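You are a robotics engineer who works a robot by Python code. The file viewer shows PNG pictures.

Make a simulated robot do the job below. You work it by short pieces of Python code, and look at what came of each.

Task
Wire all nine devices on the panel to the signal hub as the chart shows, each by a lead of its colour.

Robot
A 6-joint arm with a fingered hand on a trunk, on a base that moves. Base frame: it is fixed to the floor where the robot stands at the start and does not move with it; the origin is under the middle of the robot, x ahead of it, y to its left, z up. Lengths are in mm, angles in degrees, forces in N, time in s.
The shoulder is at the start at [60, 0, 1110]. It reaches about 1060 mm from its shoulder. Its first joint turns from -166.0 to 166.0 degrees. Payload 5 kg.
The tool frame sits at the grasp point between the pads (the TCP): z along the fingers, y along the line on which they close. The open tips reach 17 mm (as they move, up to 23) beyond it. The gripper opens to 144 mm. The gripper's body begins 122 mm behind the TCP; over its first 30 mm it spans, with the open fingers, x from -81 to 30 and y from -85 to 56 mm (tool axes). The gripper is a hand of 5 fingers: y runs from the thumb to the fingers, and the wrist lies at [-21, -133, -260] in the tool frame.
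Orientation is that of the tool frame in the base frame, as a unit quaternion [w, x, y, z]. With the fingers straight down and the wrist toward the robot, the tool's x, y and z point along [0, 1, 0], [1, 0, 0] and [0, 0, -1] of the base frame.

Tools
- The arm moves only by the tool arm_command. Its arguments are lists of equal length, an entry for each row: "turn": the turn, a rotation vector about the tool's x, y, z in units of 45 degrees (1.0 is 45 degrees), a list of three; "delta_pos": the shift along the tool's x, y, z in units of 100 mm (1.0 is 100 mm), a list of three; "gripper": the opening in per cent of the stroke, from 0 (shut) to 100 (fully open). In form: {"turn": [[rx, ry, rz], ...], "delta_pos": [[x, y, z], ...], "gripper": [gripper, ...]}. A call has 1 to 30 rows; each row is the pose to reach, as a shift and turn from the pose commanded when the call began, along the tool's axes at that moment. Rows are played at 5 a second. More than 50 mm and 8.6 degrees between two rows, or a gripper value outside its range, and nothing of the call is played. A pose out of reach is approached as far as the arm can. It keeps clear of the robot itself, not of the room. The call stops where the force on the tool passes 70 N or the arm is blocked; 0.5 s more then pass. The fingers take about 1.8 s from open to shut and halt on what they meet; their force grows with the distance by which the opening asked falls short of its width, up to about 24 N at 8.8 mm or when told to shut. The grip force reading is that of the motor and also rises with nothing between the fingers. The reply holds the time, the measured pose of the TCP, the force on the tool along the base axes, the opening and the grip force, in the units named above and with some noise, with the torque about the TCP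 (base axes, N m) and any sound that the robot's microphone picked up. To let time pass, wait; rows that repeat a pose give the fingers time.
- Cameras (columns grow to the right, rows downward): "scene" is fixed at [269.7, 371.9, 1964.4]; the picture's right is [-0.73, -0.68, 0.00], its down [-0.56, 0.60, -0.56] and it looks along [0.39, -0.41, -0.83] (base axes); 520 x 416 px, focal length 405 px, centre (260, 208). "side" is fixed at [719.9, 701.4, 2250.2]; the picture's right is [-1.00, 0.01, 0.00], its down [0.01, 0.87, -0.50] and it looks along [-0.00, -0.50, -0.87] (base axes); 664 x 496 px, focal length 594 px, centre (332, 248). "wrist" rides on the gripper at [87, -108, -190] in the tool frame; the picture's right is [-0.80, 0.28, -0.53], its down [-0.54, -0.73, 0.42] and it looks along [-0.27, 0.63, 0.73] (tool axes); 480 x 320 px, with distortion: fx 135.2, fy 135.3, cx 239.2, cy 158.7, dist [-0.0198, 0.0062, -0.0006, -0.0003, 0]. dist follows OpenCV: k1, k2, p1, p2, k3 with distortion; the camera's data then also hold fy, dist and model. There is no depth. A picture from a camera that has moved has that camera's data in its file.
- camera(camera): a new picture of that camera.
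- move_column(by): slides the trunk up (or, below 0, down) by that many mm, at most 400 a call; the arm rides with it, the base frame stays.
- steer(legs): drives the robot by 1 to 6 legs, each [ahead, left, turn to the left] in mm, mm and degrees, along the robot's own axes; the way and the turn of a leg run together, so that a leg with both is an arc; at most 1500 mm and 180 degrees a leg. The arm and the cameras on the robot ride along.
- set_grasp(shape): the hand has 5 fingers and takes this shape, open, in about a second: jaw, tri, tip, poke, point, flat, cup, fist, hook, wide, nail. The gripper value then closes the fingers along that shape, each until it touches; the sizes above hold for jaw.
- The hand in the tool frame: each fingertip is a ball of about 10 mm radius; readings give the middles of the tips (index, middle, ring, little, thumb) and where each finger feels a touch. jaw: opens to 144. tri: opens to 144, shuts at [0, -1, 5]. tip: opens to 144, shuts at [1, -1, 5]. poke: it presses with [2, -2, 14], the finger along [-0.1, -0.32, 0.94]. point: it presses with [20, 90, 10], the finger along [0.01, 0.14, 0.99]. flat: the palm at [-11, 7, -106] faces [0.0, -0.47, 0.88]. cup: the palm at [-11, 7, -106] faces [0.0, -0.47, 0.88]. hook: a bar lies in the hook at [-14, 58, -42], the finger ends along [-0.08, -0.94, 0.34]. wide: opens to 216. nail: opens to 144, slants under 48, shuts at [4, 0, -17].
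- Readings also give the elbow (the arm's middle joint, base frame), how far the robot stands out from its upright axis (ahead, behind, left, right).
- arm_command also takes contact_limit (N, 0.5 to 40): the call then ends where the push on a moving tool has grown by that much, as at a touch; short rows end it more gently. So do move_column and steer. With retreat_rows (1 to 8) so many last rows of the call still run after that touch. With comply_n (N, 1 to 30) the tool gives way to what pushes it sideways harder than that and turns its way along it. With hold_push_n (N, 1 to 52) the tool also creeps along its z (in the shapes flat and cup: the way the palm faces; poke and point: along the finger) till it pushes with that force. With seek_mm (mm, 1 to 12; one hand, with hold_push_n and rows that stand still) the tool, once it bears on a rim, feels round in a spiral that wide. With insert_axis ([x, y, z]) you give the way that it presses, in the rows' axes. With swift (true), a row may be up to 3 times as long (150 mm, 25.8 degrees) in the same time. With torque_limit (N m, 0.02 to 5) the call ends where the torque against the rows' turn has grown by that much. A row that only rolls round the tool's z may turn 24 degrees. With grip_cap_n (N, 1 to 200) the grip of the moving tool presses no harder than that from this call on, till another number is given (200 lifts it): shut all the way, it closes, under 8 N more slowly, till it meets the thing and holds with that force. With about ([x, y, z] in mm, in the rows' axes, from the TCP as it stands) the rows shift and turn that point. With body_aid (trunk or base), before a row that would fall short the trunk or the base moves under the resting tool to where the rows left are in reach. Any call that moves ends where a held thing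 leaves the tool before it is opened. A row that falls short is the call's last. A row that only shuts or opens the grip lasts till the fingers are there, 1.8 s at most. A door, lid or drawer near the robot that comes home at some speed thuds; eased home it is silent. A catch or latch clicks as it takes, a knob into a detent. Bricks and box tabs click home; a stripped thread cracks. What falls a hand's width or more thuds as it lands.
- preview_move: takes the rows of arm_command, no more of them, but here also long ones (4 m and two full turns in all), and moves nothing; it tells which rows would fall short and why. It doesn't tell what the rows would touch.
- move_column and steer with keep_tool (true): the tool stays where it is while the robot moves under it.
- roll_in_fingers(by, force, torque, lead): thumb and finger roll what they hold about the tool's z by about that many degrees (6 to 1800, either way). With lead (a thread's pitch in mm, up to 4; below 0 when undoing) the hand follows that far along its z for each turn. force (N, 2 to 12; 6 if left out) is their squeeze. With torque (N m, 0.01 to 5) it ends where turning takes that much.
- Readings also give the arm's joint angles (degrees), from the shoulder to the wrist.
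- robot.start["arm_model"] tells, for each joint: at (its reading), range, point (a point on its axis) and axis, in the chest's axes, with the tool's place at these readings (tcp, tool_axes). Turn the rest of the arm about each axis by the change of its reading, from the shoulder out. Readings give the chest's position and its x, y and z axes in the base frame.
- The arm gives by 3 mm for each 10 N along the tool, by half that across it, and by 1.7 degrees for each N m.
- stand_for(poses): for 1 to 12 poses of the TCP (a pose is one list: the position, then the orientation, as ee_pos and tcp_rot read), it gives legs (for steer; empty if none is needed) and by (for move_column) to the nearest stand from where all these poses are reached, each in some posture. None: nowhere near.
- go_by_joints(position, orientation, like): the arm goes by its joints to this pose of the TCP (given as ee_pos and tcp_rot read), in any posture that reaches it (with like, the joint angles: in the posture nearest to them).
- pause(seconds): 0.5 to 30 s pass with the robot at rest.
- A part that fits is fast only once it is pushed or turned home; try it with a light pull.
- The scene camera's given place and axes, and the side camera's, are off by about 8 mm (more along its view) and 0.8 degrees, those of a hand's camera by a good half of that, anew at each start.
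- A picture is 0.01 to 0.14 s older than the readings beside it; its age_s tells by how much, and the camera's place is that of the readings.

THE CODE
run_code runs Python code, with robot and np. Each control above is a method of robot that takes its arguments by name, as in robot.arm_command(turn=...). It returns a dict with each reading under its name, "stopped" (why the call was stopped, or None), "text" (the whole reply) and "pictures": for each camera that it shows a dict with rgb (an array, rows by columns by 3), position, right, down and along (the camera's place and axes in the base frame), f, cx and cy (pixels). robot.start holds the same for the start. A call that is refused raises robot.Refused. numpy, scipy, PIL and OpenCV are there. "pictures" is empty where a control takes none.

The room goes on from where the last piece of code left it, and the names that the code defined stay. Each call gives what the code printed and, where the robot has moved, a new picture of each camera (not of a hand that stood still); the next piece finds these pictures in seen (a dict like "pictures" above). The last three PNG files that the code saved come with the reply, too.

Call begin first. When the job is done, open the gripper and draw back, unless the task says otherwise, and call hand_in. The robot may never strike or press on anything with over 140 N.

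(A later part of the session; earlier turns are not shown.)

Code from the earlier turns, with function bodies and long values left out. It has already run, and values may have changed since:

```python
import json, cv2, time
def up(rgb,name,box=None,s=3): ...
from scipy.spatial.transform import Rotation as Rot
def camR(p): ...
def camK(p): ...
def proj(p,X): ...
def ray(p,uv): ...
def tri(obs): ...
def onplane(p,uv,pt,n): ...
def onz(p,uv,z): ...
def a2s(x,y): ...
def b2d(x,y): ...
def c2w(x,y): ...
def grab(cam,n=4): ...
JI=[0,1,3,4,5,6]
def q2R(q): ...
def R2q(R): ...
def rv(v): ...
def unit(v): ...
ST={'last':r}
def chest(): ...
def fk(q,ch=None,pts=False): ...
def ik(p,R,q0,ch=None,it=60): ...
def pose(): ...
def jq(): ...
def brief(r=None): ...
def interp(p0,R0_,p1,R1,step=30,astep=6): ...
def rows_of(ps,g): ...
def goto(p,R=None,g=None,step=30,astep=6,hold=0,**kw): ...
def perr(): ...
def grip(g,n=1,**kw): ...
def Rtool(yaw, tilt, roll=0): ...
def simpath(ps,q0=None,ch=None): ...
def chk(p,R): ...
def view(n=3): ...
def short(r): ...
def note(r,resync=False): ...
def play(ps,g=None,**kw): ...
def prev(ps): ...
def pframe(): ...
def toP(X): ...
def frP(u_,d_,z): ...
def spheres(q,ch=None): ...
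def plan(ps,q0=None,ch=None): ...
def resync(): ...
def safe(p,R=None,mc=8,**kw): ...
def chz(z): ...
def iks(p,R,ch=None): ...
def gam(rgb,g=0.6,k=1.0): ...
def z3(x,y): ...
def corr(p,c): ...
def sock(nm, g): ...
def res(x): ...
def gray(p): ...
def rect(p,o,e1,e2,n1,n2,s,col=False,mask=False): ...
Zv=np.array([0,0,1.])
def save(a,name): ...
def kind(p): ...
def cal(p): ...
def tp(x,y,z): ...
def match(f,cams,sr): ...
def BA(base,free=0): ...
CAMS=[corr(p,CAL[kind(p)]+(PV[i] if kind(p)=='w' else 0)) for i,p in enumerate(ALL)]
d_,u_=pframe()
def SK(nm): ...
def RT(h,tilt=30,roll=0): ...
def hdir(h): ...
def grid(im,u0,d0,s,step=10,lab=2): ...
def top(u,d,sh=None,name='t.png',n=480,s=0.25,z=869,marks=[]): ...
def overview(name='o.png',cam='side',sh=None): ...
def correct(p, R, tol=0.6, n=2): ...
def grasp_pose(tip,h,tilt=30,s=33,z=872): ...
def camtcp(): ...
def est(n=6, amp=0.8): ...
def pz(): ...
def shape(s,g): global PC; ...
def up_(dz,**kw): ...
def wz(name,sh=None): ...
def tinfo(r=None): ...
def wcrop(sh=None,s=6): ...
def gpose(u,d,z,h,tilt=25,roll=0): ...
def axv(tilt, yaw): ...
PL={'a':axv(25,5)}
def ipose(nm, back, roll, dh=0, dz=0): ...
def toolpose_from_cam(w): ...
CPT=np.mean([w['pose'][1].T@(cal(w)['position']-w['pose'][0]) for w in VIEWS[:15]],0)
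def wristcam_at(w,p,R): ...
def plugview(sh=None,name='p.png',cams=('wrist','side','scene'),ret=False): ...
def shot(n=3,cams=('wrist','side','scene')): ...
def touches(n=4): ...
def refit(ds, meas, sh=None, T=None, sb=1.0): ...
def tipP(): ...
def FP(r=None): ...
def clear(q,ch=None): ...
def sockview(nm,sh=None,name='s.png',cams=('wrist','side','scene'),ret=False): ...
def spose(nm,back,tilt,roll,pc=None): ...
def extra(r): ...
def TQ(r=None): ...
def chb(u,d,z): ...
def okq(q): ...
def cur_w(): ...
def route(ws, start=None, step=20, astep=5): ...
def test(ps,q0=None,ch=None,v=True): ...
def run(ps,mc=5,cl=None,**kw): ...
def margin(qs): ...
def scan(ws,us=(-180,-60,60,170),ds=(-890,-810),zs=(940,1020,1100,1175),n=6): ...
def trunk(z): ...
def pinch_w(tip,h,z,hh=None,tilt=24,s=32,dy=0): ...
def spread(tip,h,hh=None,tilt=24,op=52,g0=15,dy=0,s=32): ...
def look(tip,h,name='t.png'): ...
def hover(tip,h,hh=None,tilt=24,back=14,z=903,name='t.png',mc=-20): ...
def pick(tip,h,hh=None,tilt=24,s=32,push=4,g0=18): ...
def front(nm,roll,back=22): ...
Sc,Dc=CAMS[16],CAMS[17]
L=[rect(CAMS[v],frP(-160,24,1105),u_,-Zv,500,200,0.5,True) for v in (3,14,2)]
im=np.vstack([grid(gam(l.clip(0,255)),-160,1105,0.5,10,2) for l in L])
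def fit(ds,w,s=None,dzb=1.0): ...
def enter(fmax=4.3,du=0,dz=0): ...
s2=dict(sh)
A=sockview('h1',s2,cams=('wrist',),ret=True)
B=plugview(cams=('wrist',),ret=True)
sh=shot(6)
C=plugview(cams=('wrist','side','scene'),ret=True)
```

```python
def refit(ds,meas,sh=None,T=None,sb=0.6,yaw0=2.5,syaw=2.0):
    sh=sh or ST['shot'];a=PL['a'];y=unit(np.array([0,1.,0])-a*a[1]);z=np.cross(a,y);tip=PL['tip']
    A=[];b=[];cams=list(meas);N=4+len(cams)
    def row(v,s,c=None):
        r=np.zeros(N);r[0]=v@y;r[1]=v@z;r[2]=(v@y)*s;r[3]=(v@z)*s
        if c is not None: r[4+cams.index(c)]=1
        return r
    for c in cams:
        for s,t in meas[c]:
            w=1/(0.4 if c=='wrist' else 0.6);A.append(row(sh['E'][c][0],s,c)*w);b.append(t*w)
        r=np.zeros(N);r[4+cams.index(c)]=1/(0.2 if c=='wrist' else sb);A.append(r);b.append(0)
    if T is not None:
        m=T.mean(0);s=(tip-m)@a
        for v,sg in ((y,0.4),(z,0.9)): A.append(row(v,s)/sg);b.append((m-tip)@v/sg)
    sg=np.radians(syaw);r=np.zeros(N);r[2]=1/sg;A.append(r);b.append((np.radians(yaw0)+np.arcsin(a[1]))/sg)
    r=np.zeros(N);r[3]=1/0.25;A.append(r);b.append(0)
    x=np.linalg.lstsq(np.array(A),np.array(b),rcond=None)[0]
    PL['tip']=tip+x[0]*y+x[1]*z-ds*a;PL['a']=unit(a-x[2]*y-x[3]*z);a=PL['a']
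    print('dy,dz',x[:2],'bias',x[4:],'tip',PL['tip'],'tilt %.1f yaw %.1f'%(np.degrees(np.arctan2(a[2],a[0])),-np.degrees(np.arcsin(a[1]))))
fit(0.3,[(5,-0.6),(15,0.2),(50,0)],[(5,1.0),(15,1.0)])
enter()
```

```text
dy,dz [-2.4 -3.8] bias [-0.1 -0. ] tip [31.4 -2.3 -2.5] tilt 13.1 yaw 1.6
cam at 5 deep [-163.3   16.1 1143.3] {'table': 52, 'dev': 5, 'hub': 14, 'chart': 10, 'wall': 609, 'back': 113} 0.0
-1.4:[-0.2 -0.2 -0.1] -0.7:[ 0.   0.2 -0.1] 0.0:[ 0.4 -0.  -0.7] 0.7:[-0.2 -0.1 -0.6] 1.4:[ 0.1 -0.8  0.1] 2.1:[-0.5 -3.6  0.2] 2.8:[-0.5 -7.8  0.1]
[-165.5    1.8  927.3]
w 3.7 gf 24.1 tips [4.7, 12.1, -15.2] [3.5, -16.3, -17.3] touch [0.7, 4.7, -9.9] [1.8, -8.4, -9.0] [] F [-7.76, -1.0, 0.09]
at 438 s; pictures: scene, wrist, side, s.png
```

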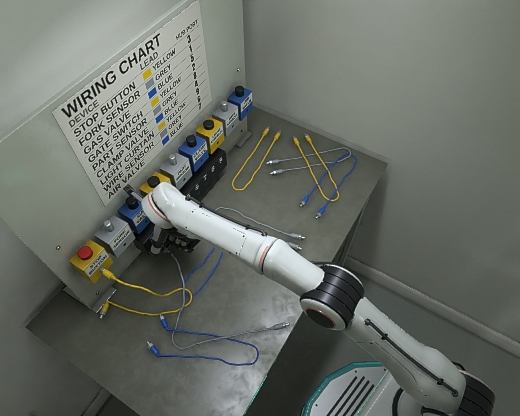

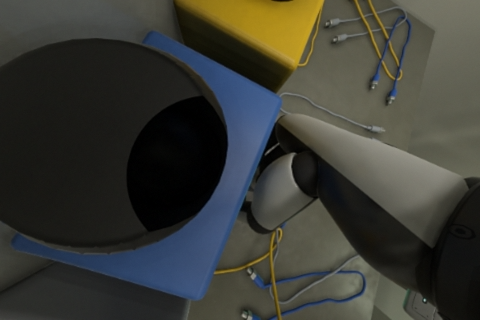

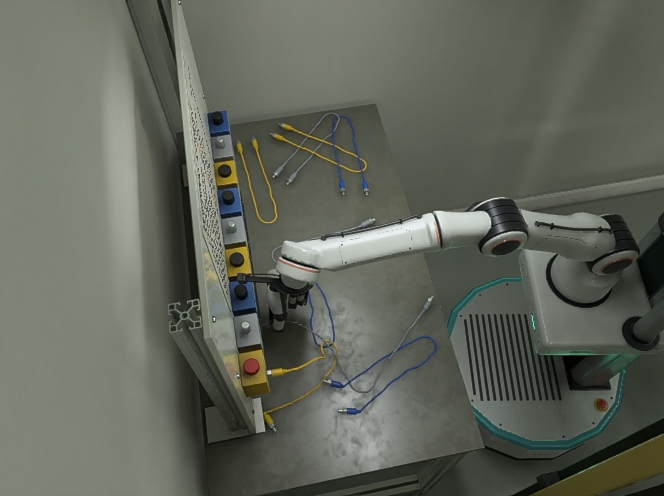

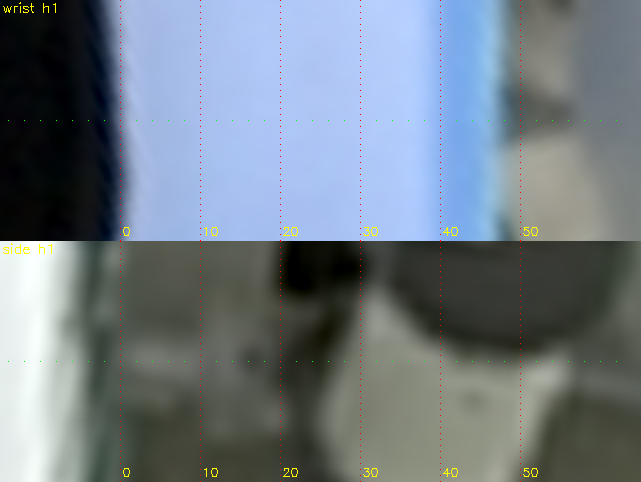

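```python
goto(*ipose('h1',45,30),step=6,hold=1);SH=[];L=[]
for roll in (30,70):
    safe(*ipose('h1',45,roll),step=10,astep=3,hold=1,mc=0);print(est(6));T=touches(3);print(T.tolist())
    sh=shot(8);SH.append(sh);L.append(plugview(ret=True))
save(np.hstack(L),'p.png');ST['T']=T
```

```text
[-0.7 -1.6 -1.2]
[[3.8000000000000003, 5.133333333333334, -12.266666666666666], [2.2333333333333334, -8.1, -9.466666666666667]]
[ 0.5  1.6 -0.1]
[[4.166666666666667, 5.133333333333333, -11.633333333333333], [2.1333333333333333, -8.566666666666666, -9.133333333333333]]
at 455 s; pictures: scene, wrist, side, p.png
```

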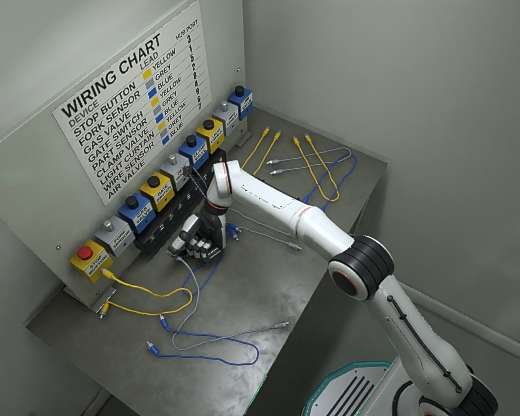

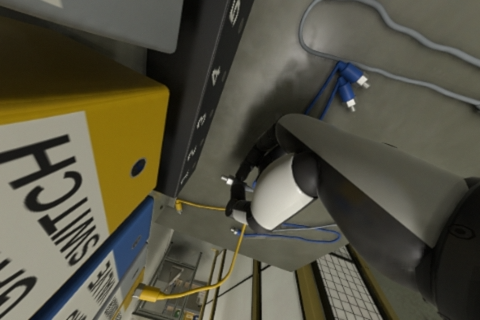

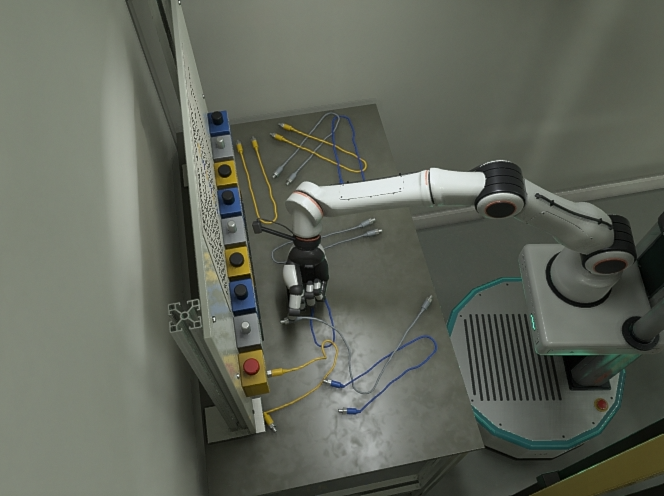

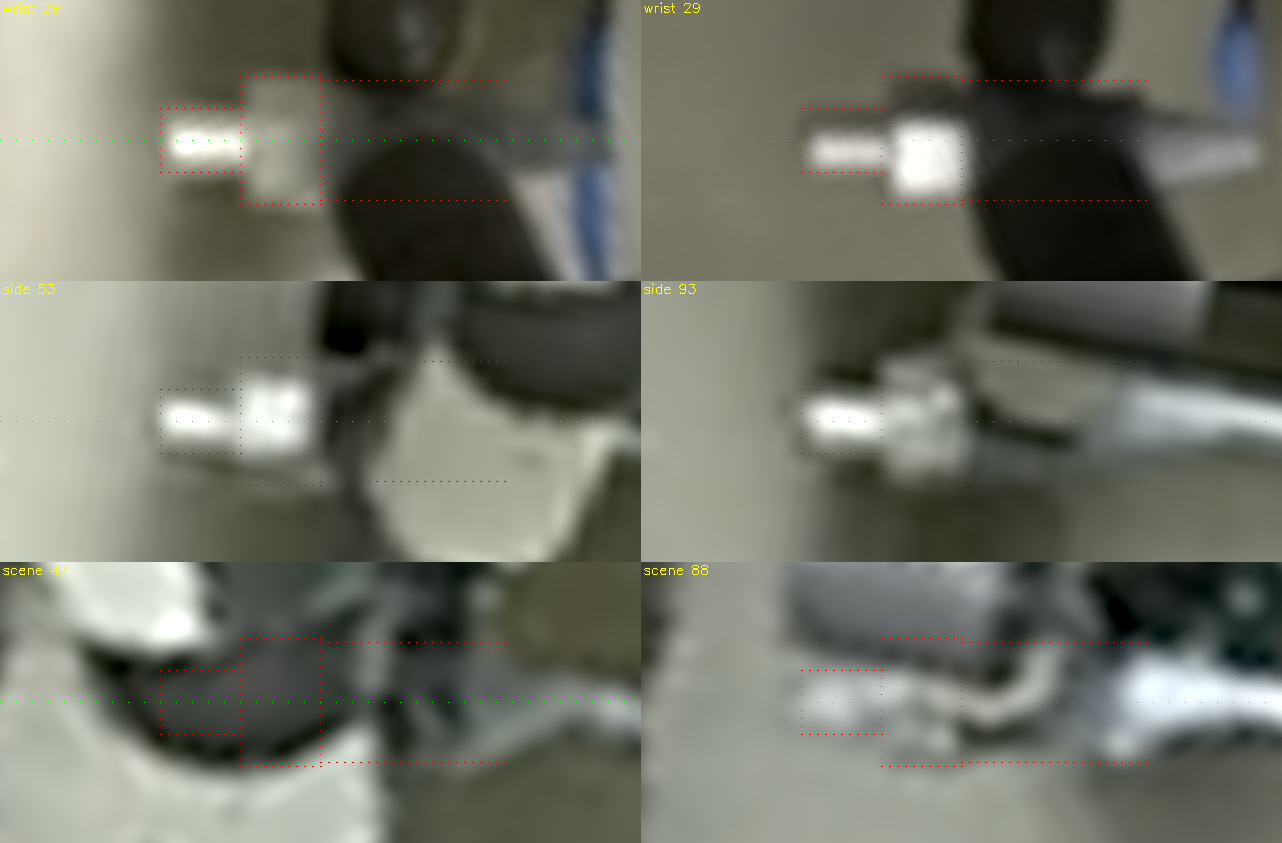

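```python
safe(*ipose('h1',40,35),step=10,astep=3,hold=1,mc=0)
pc,Rc=ST['cmd']
for nm,dv in [('d',-d_*5),('z',Zv*5),('u',u_*5),('z.8',Zv*.8)]:
    E=[];C=[]
    for i in range(16):
        t=pc+dv*(1-i%2);goto(t,Rc,hold=1);E.append(toP(pose()[0])-toP(t));C.append(toP(camtcp())-toP(t))
    E=np.array(E);C=np.array(C);ac=lambda X:np.round(((X[1:]-X.mean(0))*(X[:-1]-X.mean(0))).sum()/((X-X.mean(0))**2).sum(),2)
    print(nm,'ee',E[0::2].mean(0),E[1::2].mean(0),'sd',E.std(0),ac(E),'| cam',C[0::2].mean(0),C[1::2].mean(0),'sd',C.std(0),ac(C))
```

```text
d ee [0.5 0.1 0.4] [ 0.3 -0.4  0.9] sd [0.8 0.8 0.8] 0.26 | cam [ 0.3 -0.3  0.6] [-0.3 -0.5  0.9] sd [0.7 0.6 0.6] 0.03
z ee [ 0.6 -0.2  0.7] [ 0.6 -0.9  0.6] sd [0.7 0.7 0.7] -0.08 | cam [ 0.4 -1.2  0.7] [ 0.4 -0.5  0.4] sd [0.6 0.7 0.9] -0.09
u ee [ 0.3 -0.7  0.9] [ 0.3 -0.6  0.8] sd [0.7 0.6 0.9] 0.26 | cam [ 0.5 -0.8  0.9] [ 0.7 -1.   0.7] sd [0.9 0.5 0.9] 0.25
z.8 ee [ 0.1 -0.6  0.2] [ 0.  -0.3  0.6] sd [0.7 0.6 0.6] 0.42 | cam [ 0.1 -0.4  0.6] [ 0.3 -0.4  0.6] sd [0.9 0.5 0.5] 0.15
at 495 s; pictures: scene, wrist, side
```

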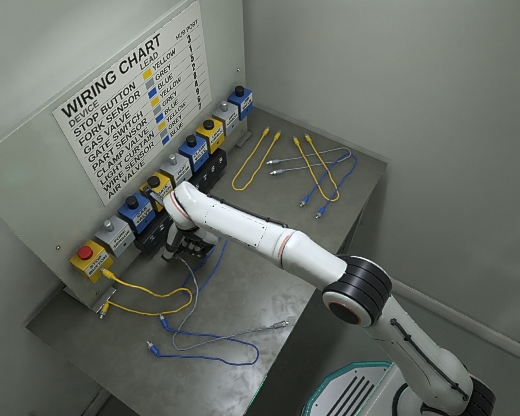

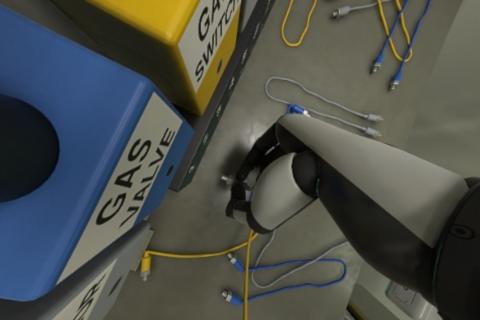

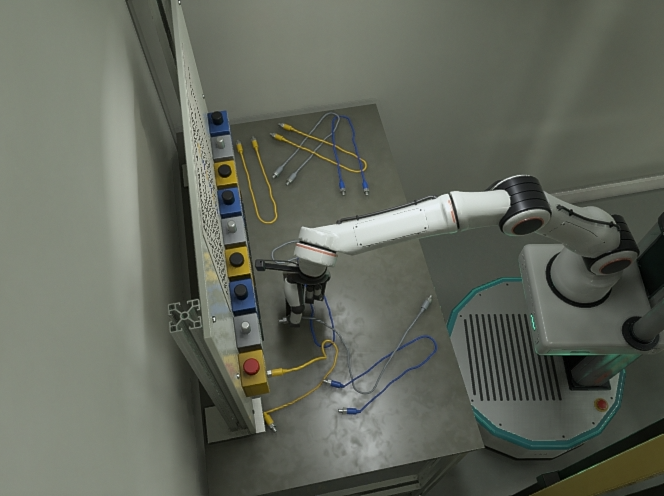

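```python
def est(n=6,amp=3.0,dirv=None):
    pc,Rc=ST['cmd'];E=[];Wv=[];dirv=Zv if dirv is None else dirv;n+=n%2
    for i in range(n):
        dv=dirv*amp*(1-i%2)
        goto(pc+dv,Rc,hold=1);pm,Rm=pose();E.append(pm-pc-dv);E.append(camtcp()-pc-dv);Wv.append(Rot.from_matrix(Rm@Rc.T).as_rotvec())
    e=np.mean(E,0);ST['cmd']=(pc+e,rv(np.mean(Wv,0))@Rc);return e
def ipose(nm,back,roll,dh=0,dz=0,lean=0):
    a=PL['a'];y=unit(np.array([0,1.,0])-a*a[1]);Mt=np.array([a,y,np.cross(a,y)]).T
    Mw=rv(d_*np.radians(roll))@np.array([d_,u_,np.cross(d_,u_)]).T@rv([0,np.radians(lean),0])
    R=Mw@Mt.T;return SK(nm)-d_*back+u_*dh+Zv*dz-R@PL['tip'],R
print(toP(ipose('h1',0,30,lean=3)[0]+ipose('h1',0,30,lean=3)[1]@CPT),toP(ipose('h1',0,30)[0]+ipose('h1',0,30)[1]@CPT))
def peck(P_,fmax=5.5):
    goto(*P_(2.0),step=3,hold=1);K=[];Fs=[]
    for k in np.arange(-1.2,7.3,0.6):
        r=goto(*P_(-k),hold=2);f=FP();K.append(k);Fs.append(-f[1])
        if r['stopped'] or f[1]<-fmax or r['gripper_width']<2.5 or np.linalg.norm(f)>8: break
    Fs=np.array(Fs);i=np.where(Fs<1.2)[0];k0=K[i[-1]] if len(i) else K[0]
    return k,k-k0,Fs,f
def enter(offs=((0,0),),lean=0,n=12):
    nm,roll=ST['tgt']
    goto(*ipose(nm,7,roll,lean=lean),step=5,astep=2,hold=1);print('est',est(n,4,-d_))
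    hit=False
    for du,dz in offs:
        P_=lambda b:ipose(nm,b,roll,du,dz,lean)
        k,span,Fs,f=peck(P_);print((du,dz),'k %.1f span %.1f'%(k,span),Fs,f,ST['last']['gripper_width'])
        if span>3.3 or ST['last']['gripper_width']<2.5: hit=True;break
        goto(*P_(2.5),step=2)
    ST['dep']=k;ST['off']=(du,dz,lean);print('hit',hit,tipP());tinfo()
    sh=shot();sh['wrist']=wristcam_at(sh['wrist'],sh['cmd'][0]-d_*(1.2 if hit else 0),sh['cmd'][1]);sockview(nm,cams=('wrist','side'));return hit
ST['tgt']=('h1',30)
enter([(0,0),(0,1.4),(0,-1.4),(1.3,0.7),(-1.3,0.7),(1.3,-0.7),(-1.3,-0.7)],lean=3.5)
```

```text
[-163.2    1.3 1143.5] [-163.3   11.1 1143.3]
est [-0.7 -0.   0.9]
(0, 0) k 2.4 span 1.8 [-0.3  0.1 -0.2  0.3  1.9  2.   5.6] [ 0.2 -5.6  0.3] 3.9
(0, 1.4) k 6.0 span 4.8 [-0.2  0.6  0.4 -0.1  0.5  1.4  1.3  2.4  2.3  4.1  4.4  3.8  5.6] [-0.9 -5.6  1.2] 3.9
hit True [-166.7    5.9  929.6]
w 3.9 gf 24.2 tips [4.4, 11.0, -15.0] [2.9, -16.1, -18.0] touch [0.5, 4.8, -10.4] [1.7, -8.0, -7.7] [] F [-5.66, -0.21, 1.24]
at 523 s; pictures: scene, wrist, side, s.png
```

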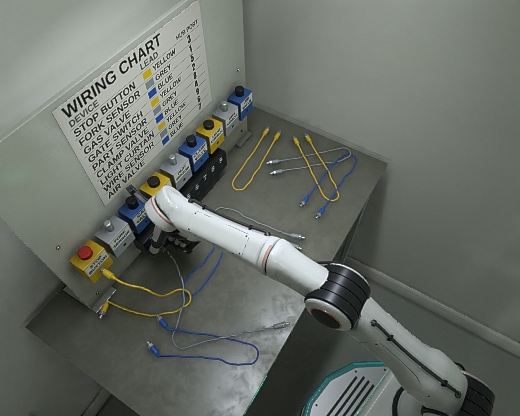

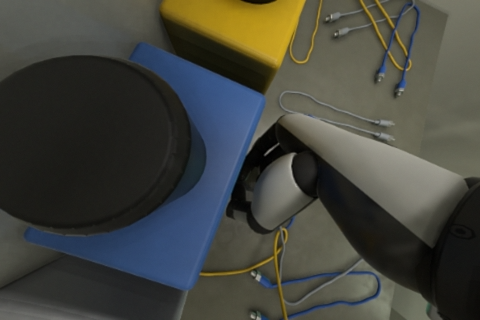

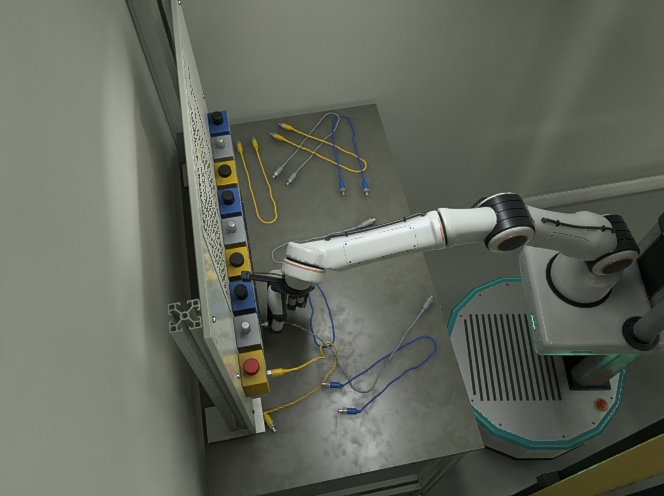

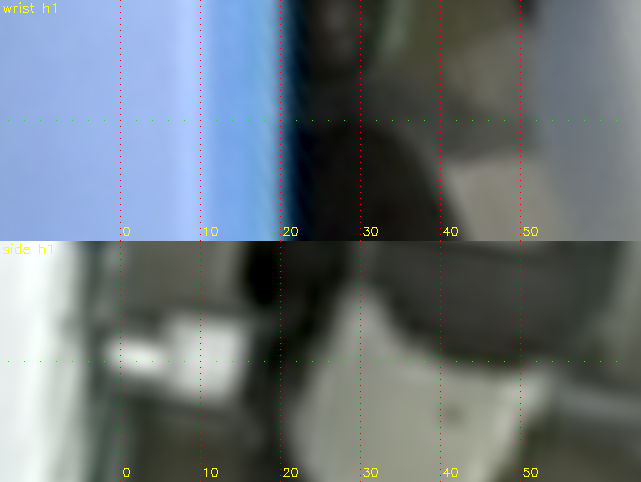

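```python
PCD=np.array([3.5,-1.5,-16.8])
def regrip(nm,roll,tilt=24,back=28,g=16):
    pc,Rc=ST['cmd'];f=FP()
    if f[1]<-2: goto(pc-d_*min(1.5,-f[1]/4),Rc,hold=1)
    r=robot.arm_command(**rows_of([ST['cmd']]*4,[8,12,g,g]));note(r);ST['grip']=g
    R=RT(0,tilt,roll);p=SK(nm)-d_*back-R@PCD
    goto(p,R,step=2,astep=2,hold=1);goto(p,R);print('pre',FP(),ST['last'].get('touch'),end=' ')
    r=grip(0,4,grip_cap_n=30);tinfo()
    return 6.5<r['gripper_width']<12
def seat(nm,rolls,tilt=24,back=28,Ft=12,nmax=40):
    o=np.zeros(3);snap=None;log=[]
    def P_(roll):
        R=RT(0,tilt,roll);return SK(nm)-d_*back+u_*o[0]+d_*o[1]+Zv*o[2]-R@PCD,R
    f=FP();i=0;roll=rolls[0];seq=list(rolls[1:])+list(rolls[-2::-1])
    for it in range(nmax):
        o[0]+=np.clip(0.12*f[0],-.6,.6);o[2]+=np.clip(0.12*f[2],-.6,.6);o[1]+=np.clip((Ft+f[1])*0.25,-1,1.3)
        if it>=3: roll=seq[i%len(seq)];i+=1
        r=goto(*P_(roll),astep=3,hold=2);f=FP();log.append('%d:%.1f/%.0f'%(roll,o[1],-f[1]))
        if 'heard' in r: log.append(str(r['heard']).upper());snap=it if snap is None else snap
        if r['stopped'] or short(r) or np.linalg.norm(f)>24 or r['gripper_width']<4 or o[1]>15: print('ABORT',r['stopped'],f);break
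        if snap is not None and it>=snap+2 and roll==rolls[0]: break
    print(' '.join(log));print('o',o,'F',f,'w',r['gripper_width'])
    ST['P_']=(P_,o,roll);return snap is not None
def tug(lim=6):
    P_,o,roll=ST['P_'];o1=o[1];fm=0
    for k in np.arange(2,9,0.7):
        o[1]=o1-k;goto(*P_(roll),hold=2);fm=FP()[1]
        if fm>lim: break
    o[1]=o1-0.5;goto(*P_(roll),step=1.5,hold=2);f2=FP()[1];o[1]=o1-3;goto(*P_(roll),step=1.5,hold=1)
    print('tug held %.1f N at %.1f mm, push again %.1f'%(fm,k,f2));return fm>lim
def release(nm,g=16,lift=22,out=45):
    r=robot.arm_command(**rows_of([ST['cmd']]*4,[8,12,g,g]));note(r);ST['grip']=g
    pc,Rc=ST['cmd'];upv=unit(np.cross(Rc[:,1],d_));upv*=np.sign(upv[2])
    r=goto(pc+upv*lift-d_*14,step=5,contact_limit=6)
    if r['stopped']: print('release stopped',FP());return
    r=goto(pc+upv*(lift+8)-d_*out,step=8,hold=1,contact_limit=6)
    if r['stopped']: print('release stopped',FP())
    sh=shot();sockview(nm,cams=('wrist','side'))
if regrip('h1',30):
    if seat('h1',[30,40,50]): 
        tug();release('h1')
```

```text
pre [0.2 0.3 0.1] None w 7.6 gf 24.2 tips [7.1, 12.4, -15.9] [3.5, -17.8, -19.2] touch [6.7, 5.8, -14.4] [3.7, -8.5, -16.6] [] F [-0.89, -0.97, -0.07] 
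30:1.3/5 30:2.6/8 30:3.7/7 40:4.9/12 50:4.9/12 40:5.0/14 30:4.6/11 40:4.9/9 50:5.5/10 40:5.9/9 30:6.7/6 40:8.0/8 SNAP 50:9.1/6 40:10.4/8 30:11.3/9
o [ 0.3 11.3  0.8] F [-0.3 -8.6  1.7] w 7.6
tug held 6.2 N at 4.8 mm, push again -3.0
at 560 s; pictures: scene, wrist, side, s.png
```

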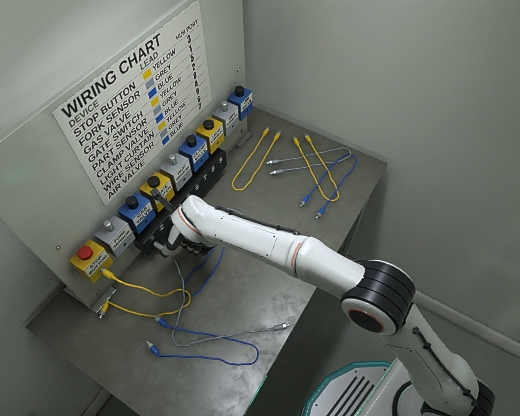

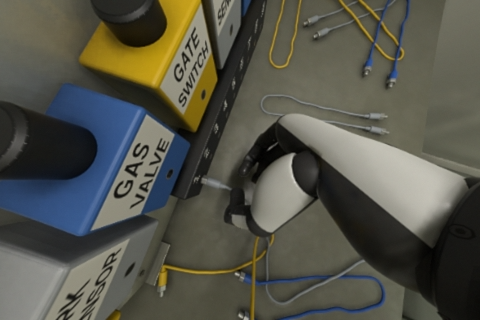

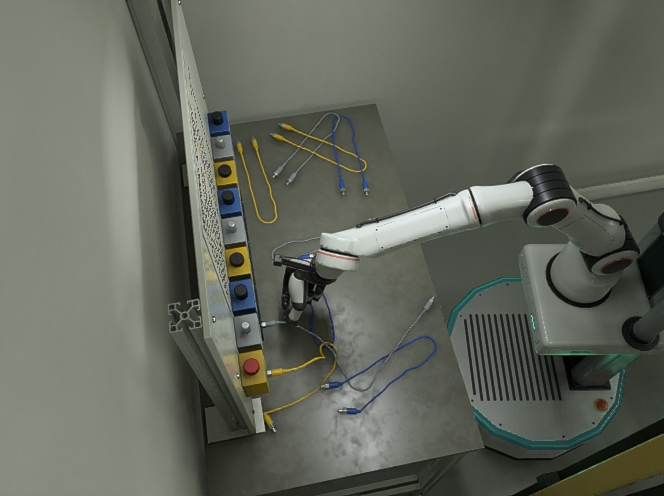

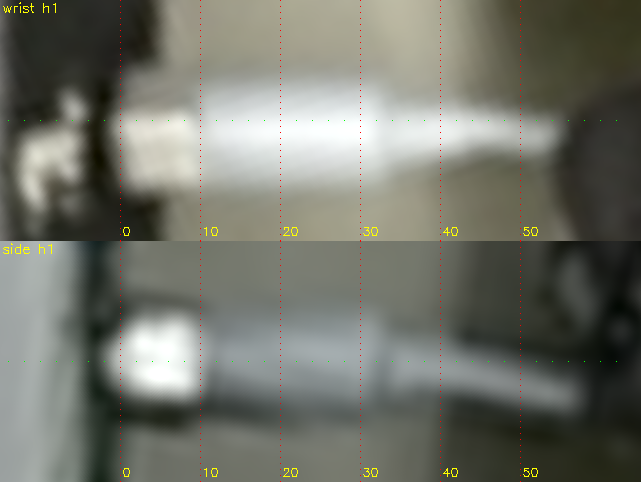

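```python
def away(w=(60,-250,1150,85,10)):
    c=pz();run(route([(c[0]+20,min(c[1]-60,-150),max(c[2]+70,1060),10,22,20),w],ST['cmd'],step=25,astep=6),mc=0)
    sh=shot();overview()
away();up(gam(ST['shot']['wrist']['rgb'],.8),'b.png',(0,60,260,320),4);top(-130,-400,n=400,s=0.35)
```

```text
at 566 s; pictures: scene, wrist, side, o.png, b.png, t.png
```

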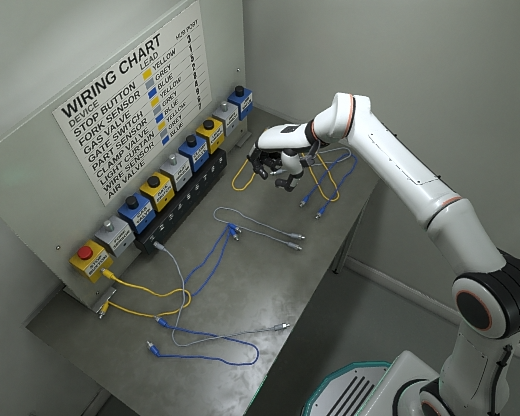

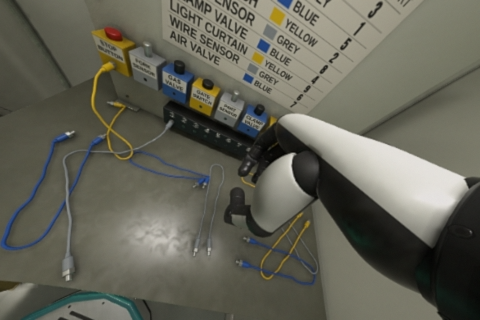

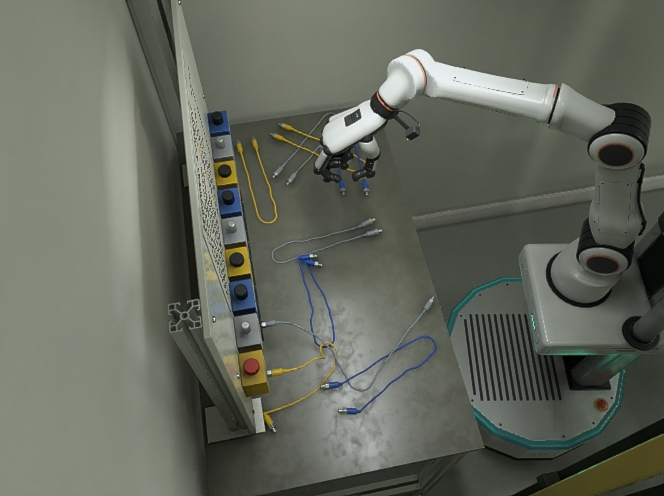

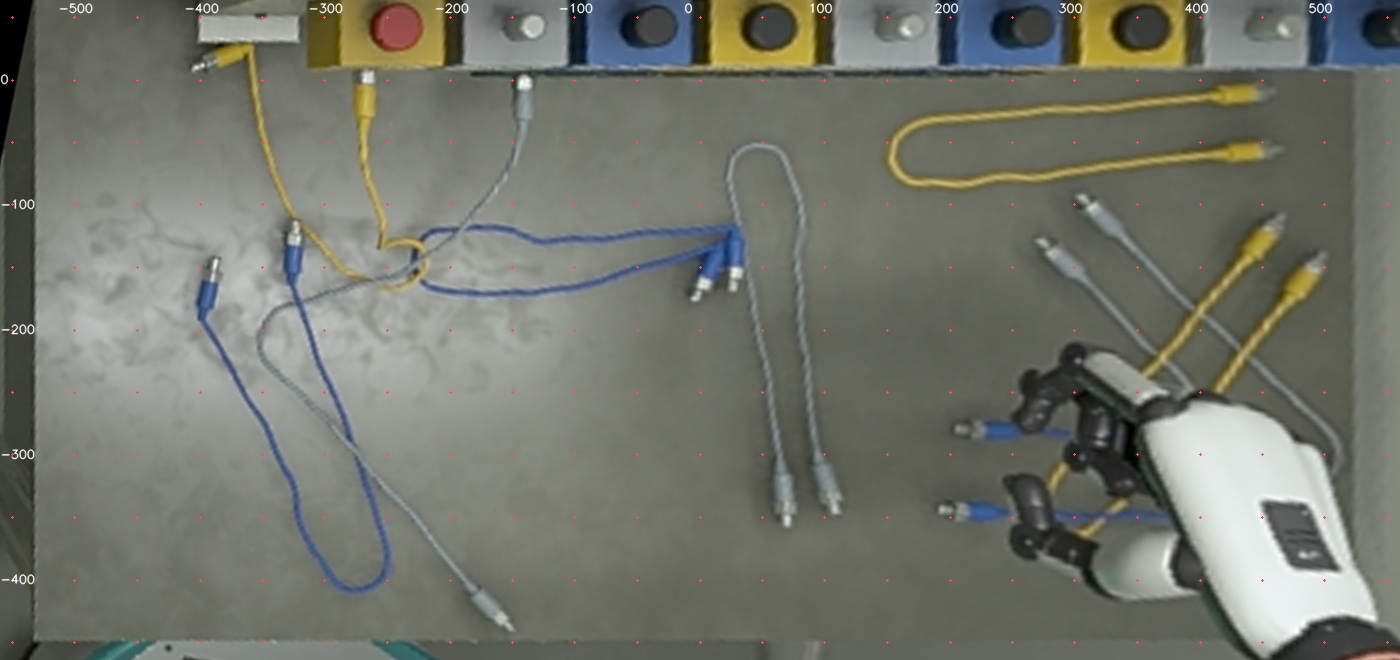

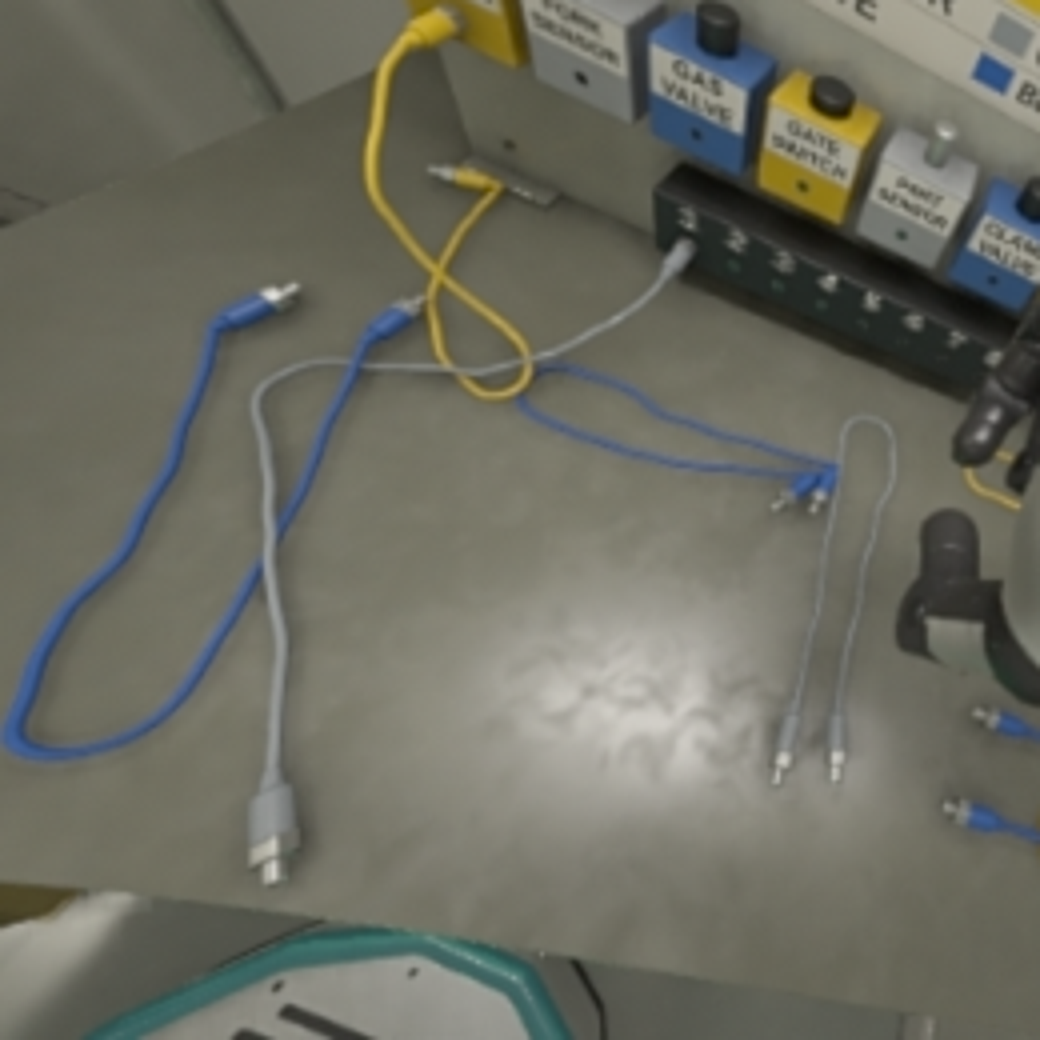

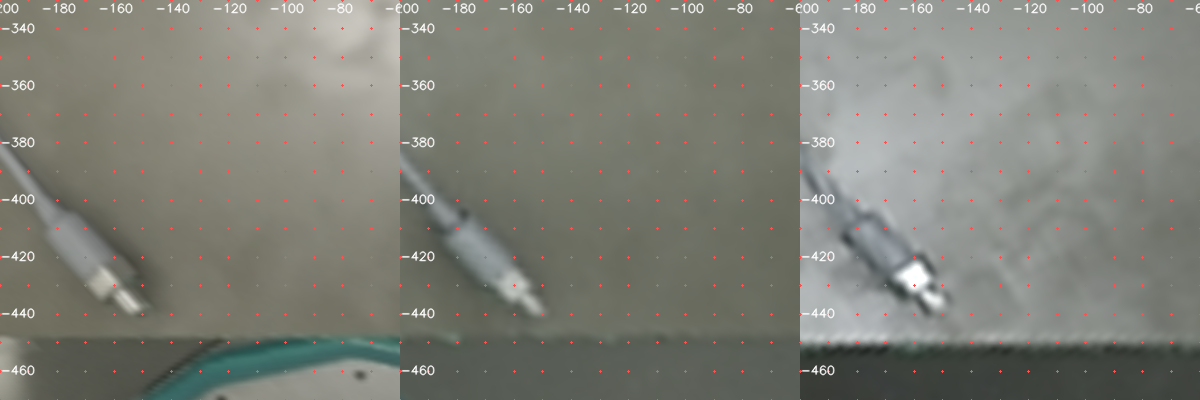

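```python
def scan(ws,us=(-180,-60,60,170),ds=(-890,-810),zs=(940,1020,1100,1175),n=6):
    ps=[gpose(*ws[0])]+route(ws,step=60,astep=12);out=[]
    for bu in us:
      for bd in ds:
        for z in zs:
          ch=chb(bu,bd,z)
          for q0 in iks(*ps[0],ch):
            qs,e,mj=simpath(ps,q0,ch)
            if e<1 and mj<45: out.append((round(margin(qs)),bu,bd,z,qs[0][JI].round().tolist(),qs[-1][JI].round().tolist()))
    out.sort(reverse=True)
    for o in out[:n]: print(o)
    return out
for z in (940,1050,1175): print(z,[q[JI].round().tolist() for q in iks(*gpose(-172,-416,872,-137,28),chb(-178,-888,z))])
t0=time.time()
o=scan([(-172,-416,872,-137,28),(-172,-400,915,-137,28),(-200,-250,980,-40,28),(-246,-100,1044,0,22,0),(-246,-22,1044,0,22,0)],us=(-180,0,150),ds=(-980,-890,-810),zs=(940,1060,1175));print(time.time()-t0)
```

```text
940 [[-11.0, 31.0, 85.0, -117.0, -137.0, 108.0]]
1050 [[-11.0, 40.0, 88.0, -29.0, 118.0, -167.0], [-11.0, 40.0, 88.0, -129.0, -118.0, 93.0]]
1175 [[-11.0, 53.0, 86.0, -21.0, 103.0, -161.0], [-11.0, 53.0, 86.0, -137.0, -103.0, 83.0]]
30.789287567138672
at 566 s; pictures: none, as the robot has not moved
```

```python
W=[(-172,-416,872,43,0),(-172,-410,900,43,0),(-140,-310,900,150,0),(-140,-310,872,150,0)]
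o=scan(W,us=(-180,),ds=(-980,-930,-890),zs=(1035,1110,1175))
ps=route([(-60,-330,1050,60,0),(-172,-416,930,43,0)]+W,ST['cmd'])
test(ps);print(prev(ps[:30][::1]))
```

```text
(-8, -180, -930, 1110, [-24.0, 12.0, 137.0, 116.0, -38.0, -45.0], [6.0, 33.0, 103.0, 37.0, 56.0, -130.0])
(-8, -180, -930, 1110, [-24.0, 12.0, 137.0, -84.0, 38.0, 116.0], [6.0, 33.0, 103.0, -113.0, -56.0, 80.0])
(-8, -180, -980, 1110, [-23.0, 18.0, 129.0, 119.0, -38.0, -50.0], [5.0, 39.0, 92.0, 34.0, 58.0, -125.0])
(-8, -180, -980, 1110, [-23.0, 18.0, 129.0, -80.0, 38.0, 110.0], [5.0, 39.0, 92.0, -115.0, -58.0, 86.0])
(-9, -180, -890, 1175, [-26.0, 20.0, 143.0, 97.0, -37.0, -20.0], [7.0, 37.0, 110.0, -107.0, -50.0, 66.0])
err 0.0 step 27 {'table': 9, 'dev': 202, 'hub': 221, 'chart': 236, 'wall': 398, 'back': 339} 
   min [ -26.  -14.   88.  -70.   12. -126.] max [ 20.  21. 142.  45.  64.  96.] end [   7.   21.  110.   32.   61. -126.]
every row is in reach
fingertips at the last pose, as now bent (base frame): [[524.0, 79.0, 897.0], [494.0, 66.0, 948.0], [487.0, 44.0, 960.0], [483.0, 27.0, 969.0], [479.0, 83.0, 899.0]]
at 566 s; pictures: scene, wrist, side
```

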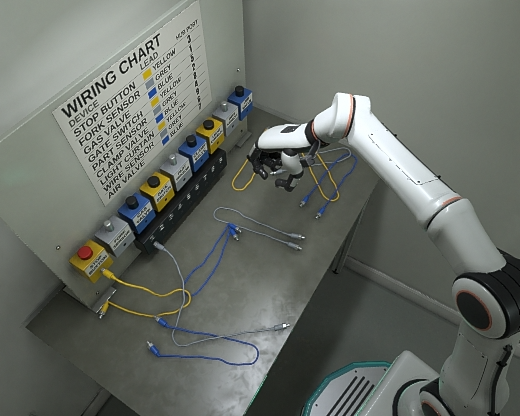

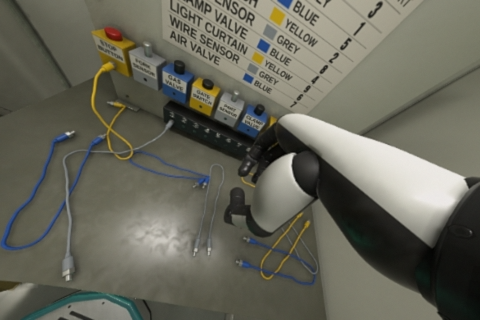

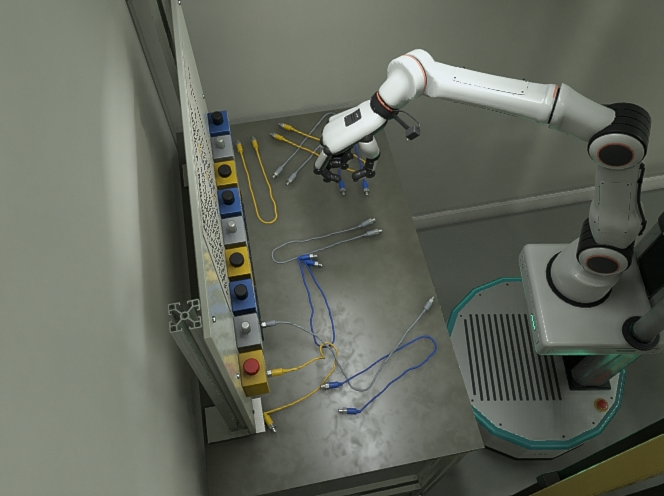

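```python
W=[(-172,-416,872,43,-15),(-172,-410,900,43,-15),(-140,-310,900,150,-15),(-140,-310,872,150,-15)]
ps=route([(-40,-300,1000,70,-12),(-172,-416,925,43,-15)],ST['cmd'],step=25);qs,ok,c=test(ps);test(route(W),qs[-1])
run(ps)
safe(*gpose(-178,-420,905,43,-15),hold=1);est(4);look((-150,-439),-137)
```

```text
err 0.0 step 13 {'table': 61, 'dev': 198, 'hub': 235, 'chart': 233, 'wall': 400, 'back': 336} 
   min [-31.  -4.  88. -67.  38. -47.] max [ 19.   9. 130.   7.  69.  71.] end [-31.  -2. 130. -67.  69.  71.]
err 0.0 step 35 {'table': 8, 'dev': 245, 'hub': 238, 'chart': 285, 'wall': 534, 'back': 388} 
   min [ -31.   -6.  121.  -70.    9. -139.] max [  6.  13. 138.  51.  66.  78.] end [   6.   13.  122.   48.   45. -139.]
at 574 s; pictures: scene, wrist, side, t.png
```

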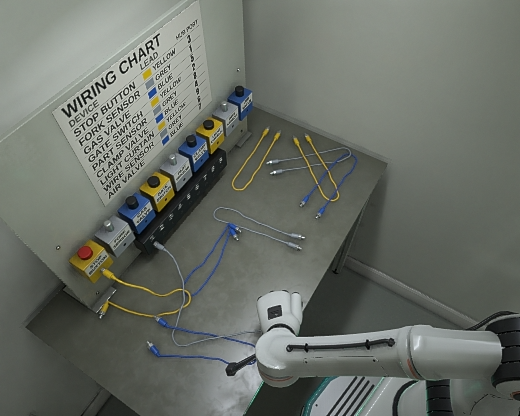

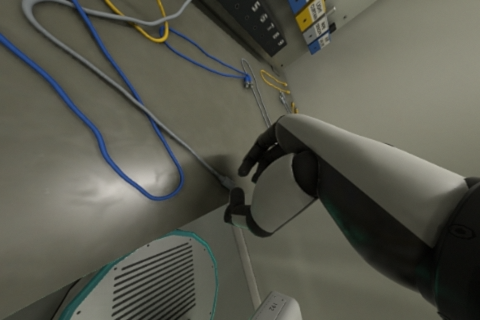

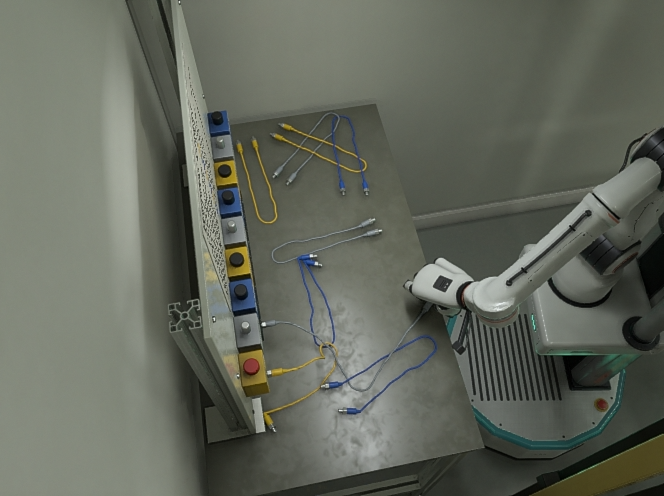

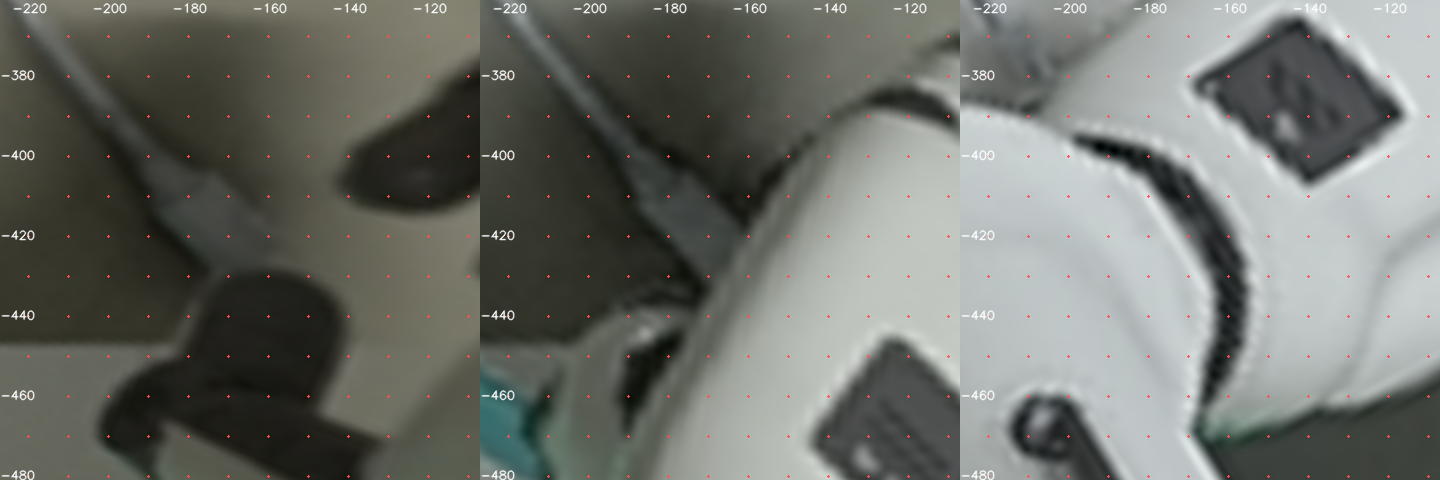

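```python
ok=pick((-150,-439),-137,43,-15,s=31);print(ok)
for t,d in [(-15,-300),(-25,-300),(-15,-270)]:
    test(route([(-172,-416,895,43,-15),(-130,d,895,60,t),(-130,d,895,150,t),(-130,d,873,150,-15)],ST['cmd'],astep=3))
```

```text
down [[8.0, 16.6, -5.1], None, None, None, None] [-170.7 -415.9  872.3]
w 8.9 gf 7.2 tips [4.3, 13.0, -16.4] [2.8, -16.9, -18.7] touch [7.2, 5.9, -11.6] [4.0, -7.3, -16.0] [] F [-0.48, -1.53, 4.04] 
w 5.7 gf 10.8 tips [5.0, 13.0, -15.4] [2.1, -15.9, -18.5] touch [2.6, 5.3, -11.1] [1.8, -8.1, -11.8] [] F [0.04, 0.12, -0.1] 
True
err 0.0 step 21 {'table': 9, 'dev': 234, 'hub': 228, 'chart': 275, 'wall': 524, 'back': 378} 
   min [ -31.    1.  118.  -69.    9. -139.] max [  7.  14. 132.  51.  66.  76.] end [   7.   14.  119.   47.   46. -139.]
err 0.0 step 82 {'table': 9, 'dev': 232, 'hub': 227, 'chart': 274, 'wall': 524, 'back': 377} 
   min [ -31.    1.  116.  -80.    3. -150.] max [  7.  15. 132.  72.  66.  76.] end [   7.   14.  119.   47.   46. -139.]
err 0.0 step 19 {'table': 9, 'dev': 204, 'hub': 198, 'chart': 245, 'wall': 524, 'back': 348} 
   min [ -31.    1.  113.  -69.   10. -136.] max [  5.  18. 132.  49.  66.  76.] end [   5.   18.  114.   45.   46. -136.]
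at 588 s; pictures: scene, wrist, side
```

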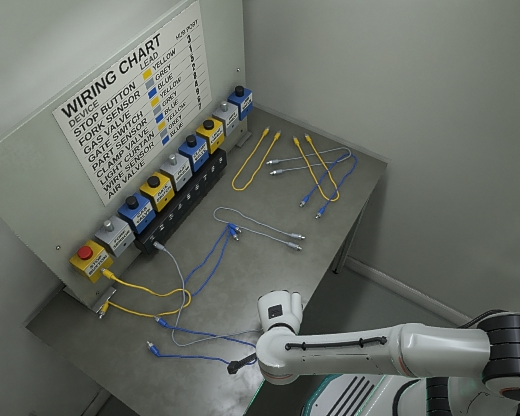

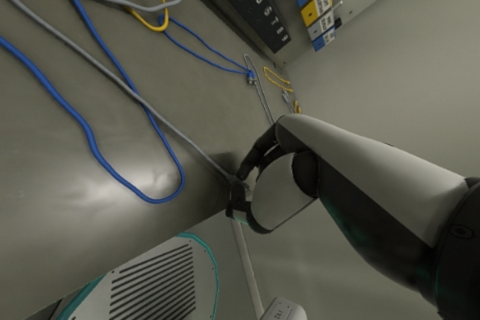

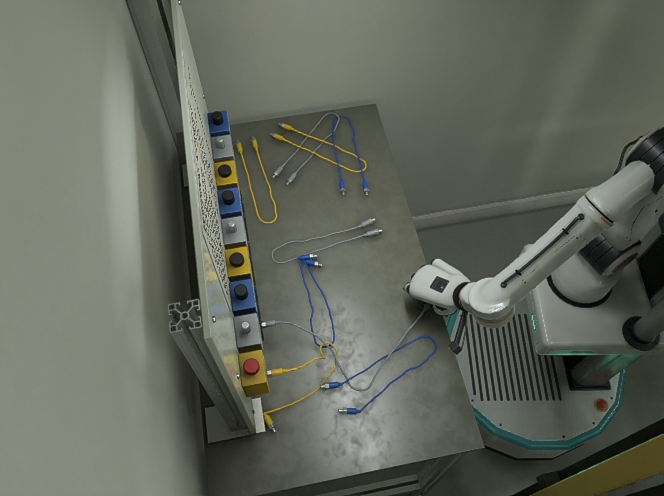

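```python
def place(u,d,h,tilt,g=18):
    r=goto(*gpose(u,d,868,h,tilt),step=2,contact_limit=2.5);print('placed',pz())
    r=robot.arm_command(**rows_of([ST['cmd']]*4,[8,12,g,g]));note(r);ST['grip']=g
    up_(30,step=6)
ps=route([(-172,-416,893,43,-15),(-110,-310,895,60,-8),(-110,-290,897,100,3),(-110,-280,893,150,-10),(-110,-280,882,150,-15)],ST['cmd'],step=12,astep=3);test(ps)
run(ps);tinfo();place(-110,-280,150,-15)
run(route([(-110,-280,960,150,0),(-100,-290,970,90,10),(-100,-290,970,20,5),(-100,-300,930,-30,28)],ST['cmd'],astep=5));est(4);look((-95,-253),-30);overview()
```

```text
err 0.0 step 19 {'table': 18, 'dev': 206, 'hub': 203, 'chart': 250, 'wall': 494, 'back': 353} 
   min [ -31.    1.  110.  -68.   13. -138.] max [  9.  18. 132.  43.  65.  77.] end [   8.   17.  114.   43.   49. -138.]
w 4.7 gf 11.3 tips [4.5, 11.8, -15.7] [3.7, -16.0, -18.8] touch [3.7, 5.3, -12.7] [1.1, -8.4, -9.5] [] F [-0.1, 0.8, 0.6] 
placed [-107.7 -279.9  878.7]
at 615 s; pictures: scene, wrist, side, t.png, o.png
```

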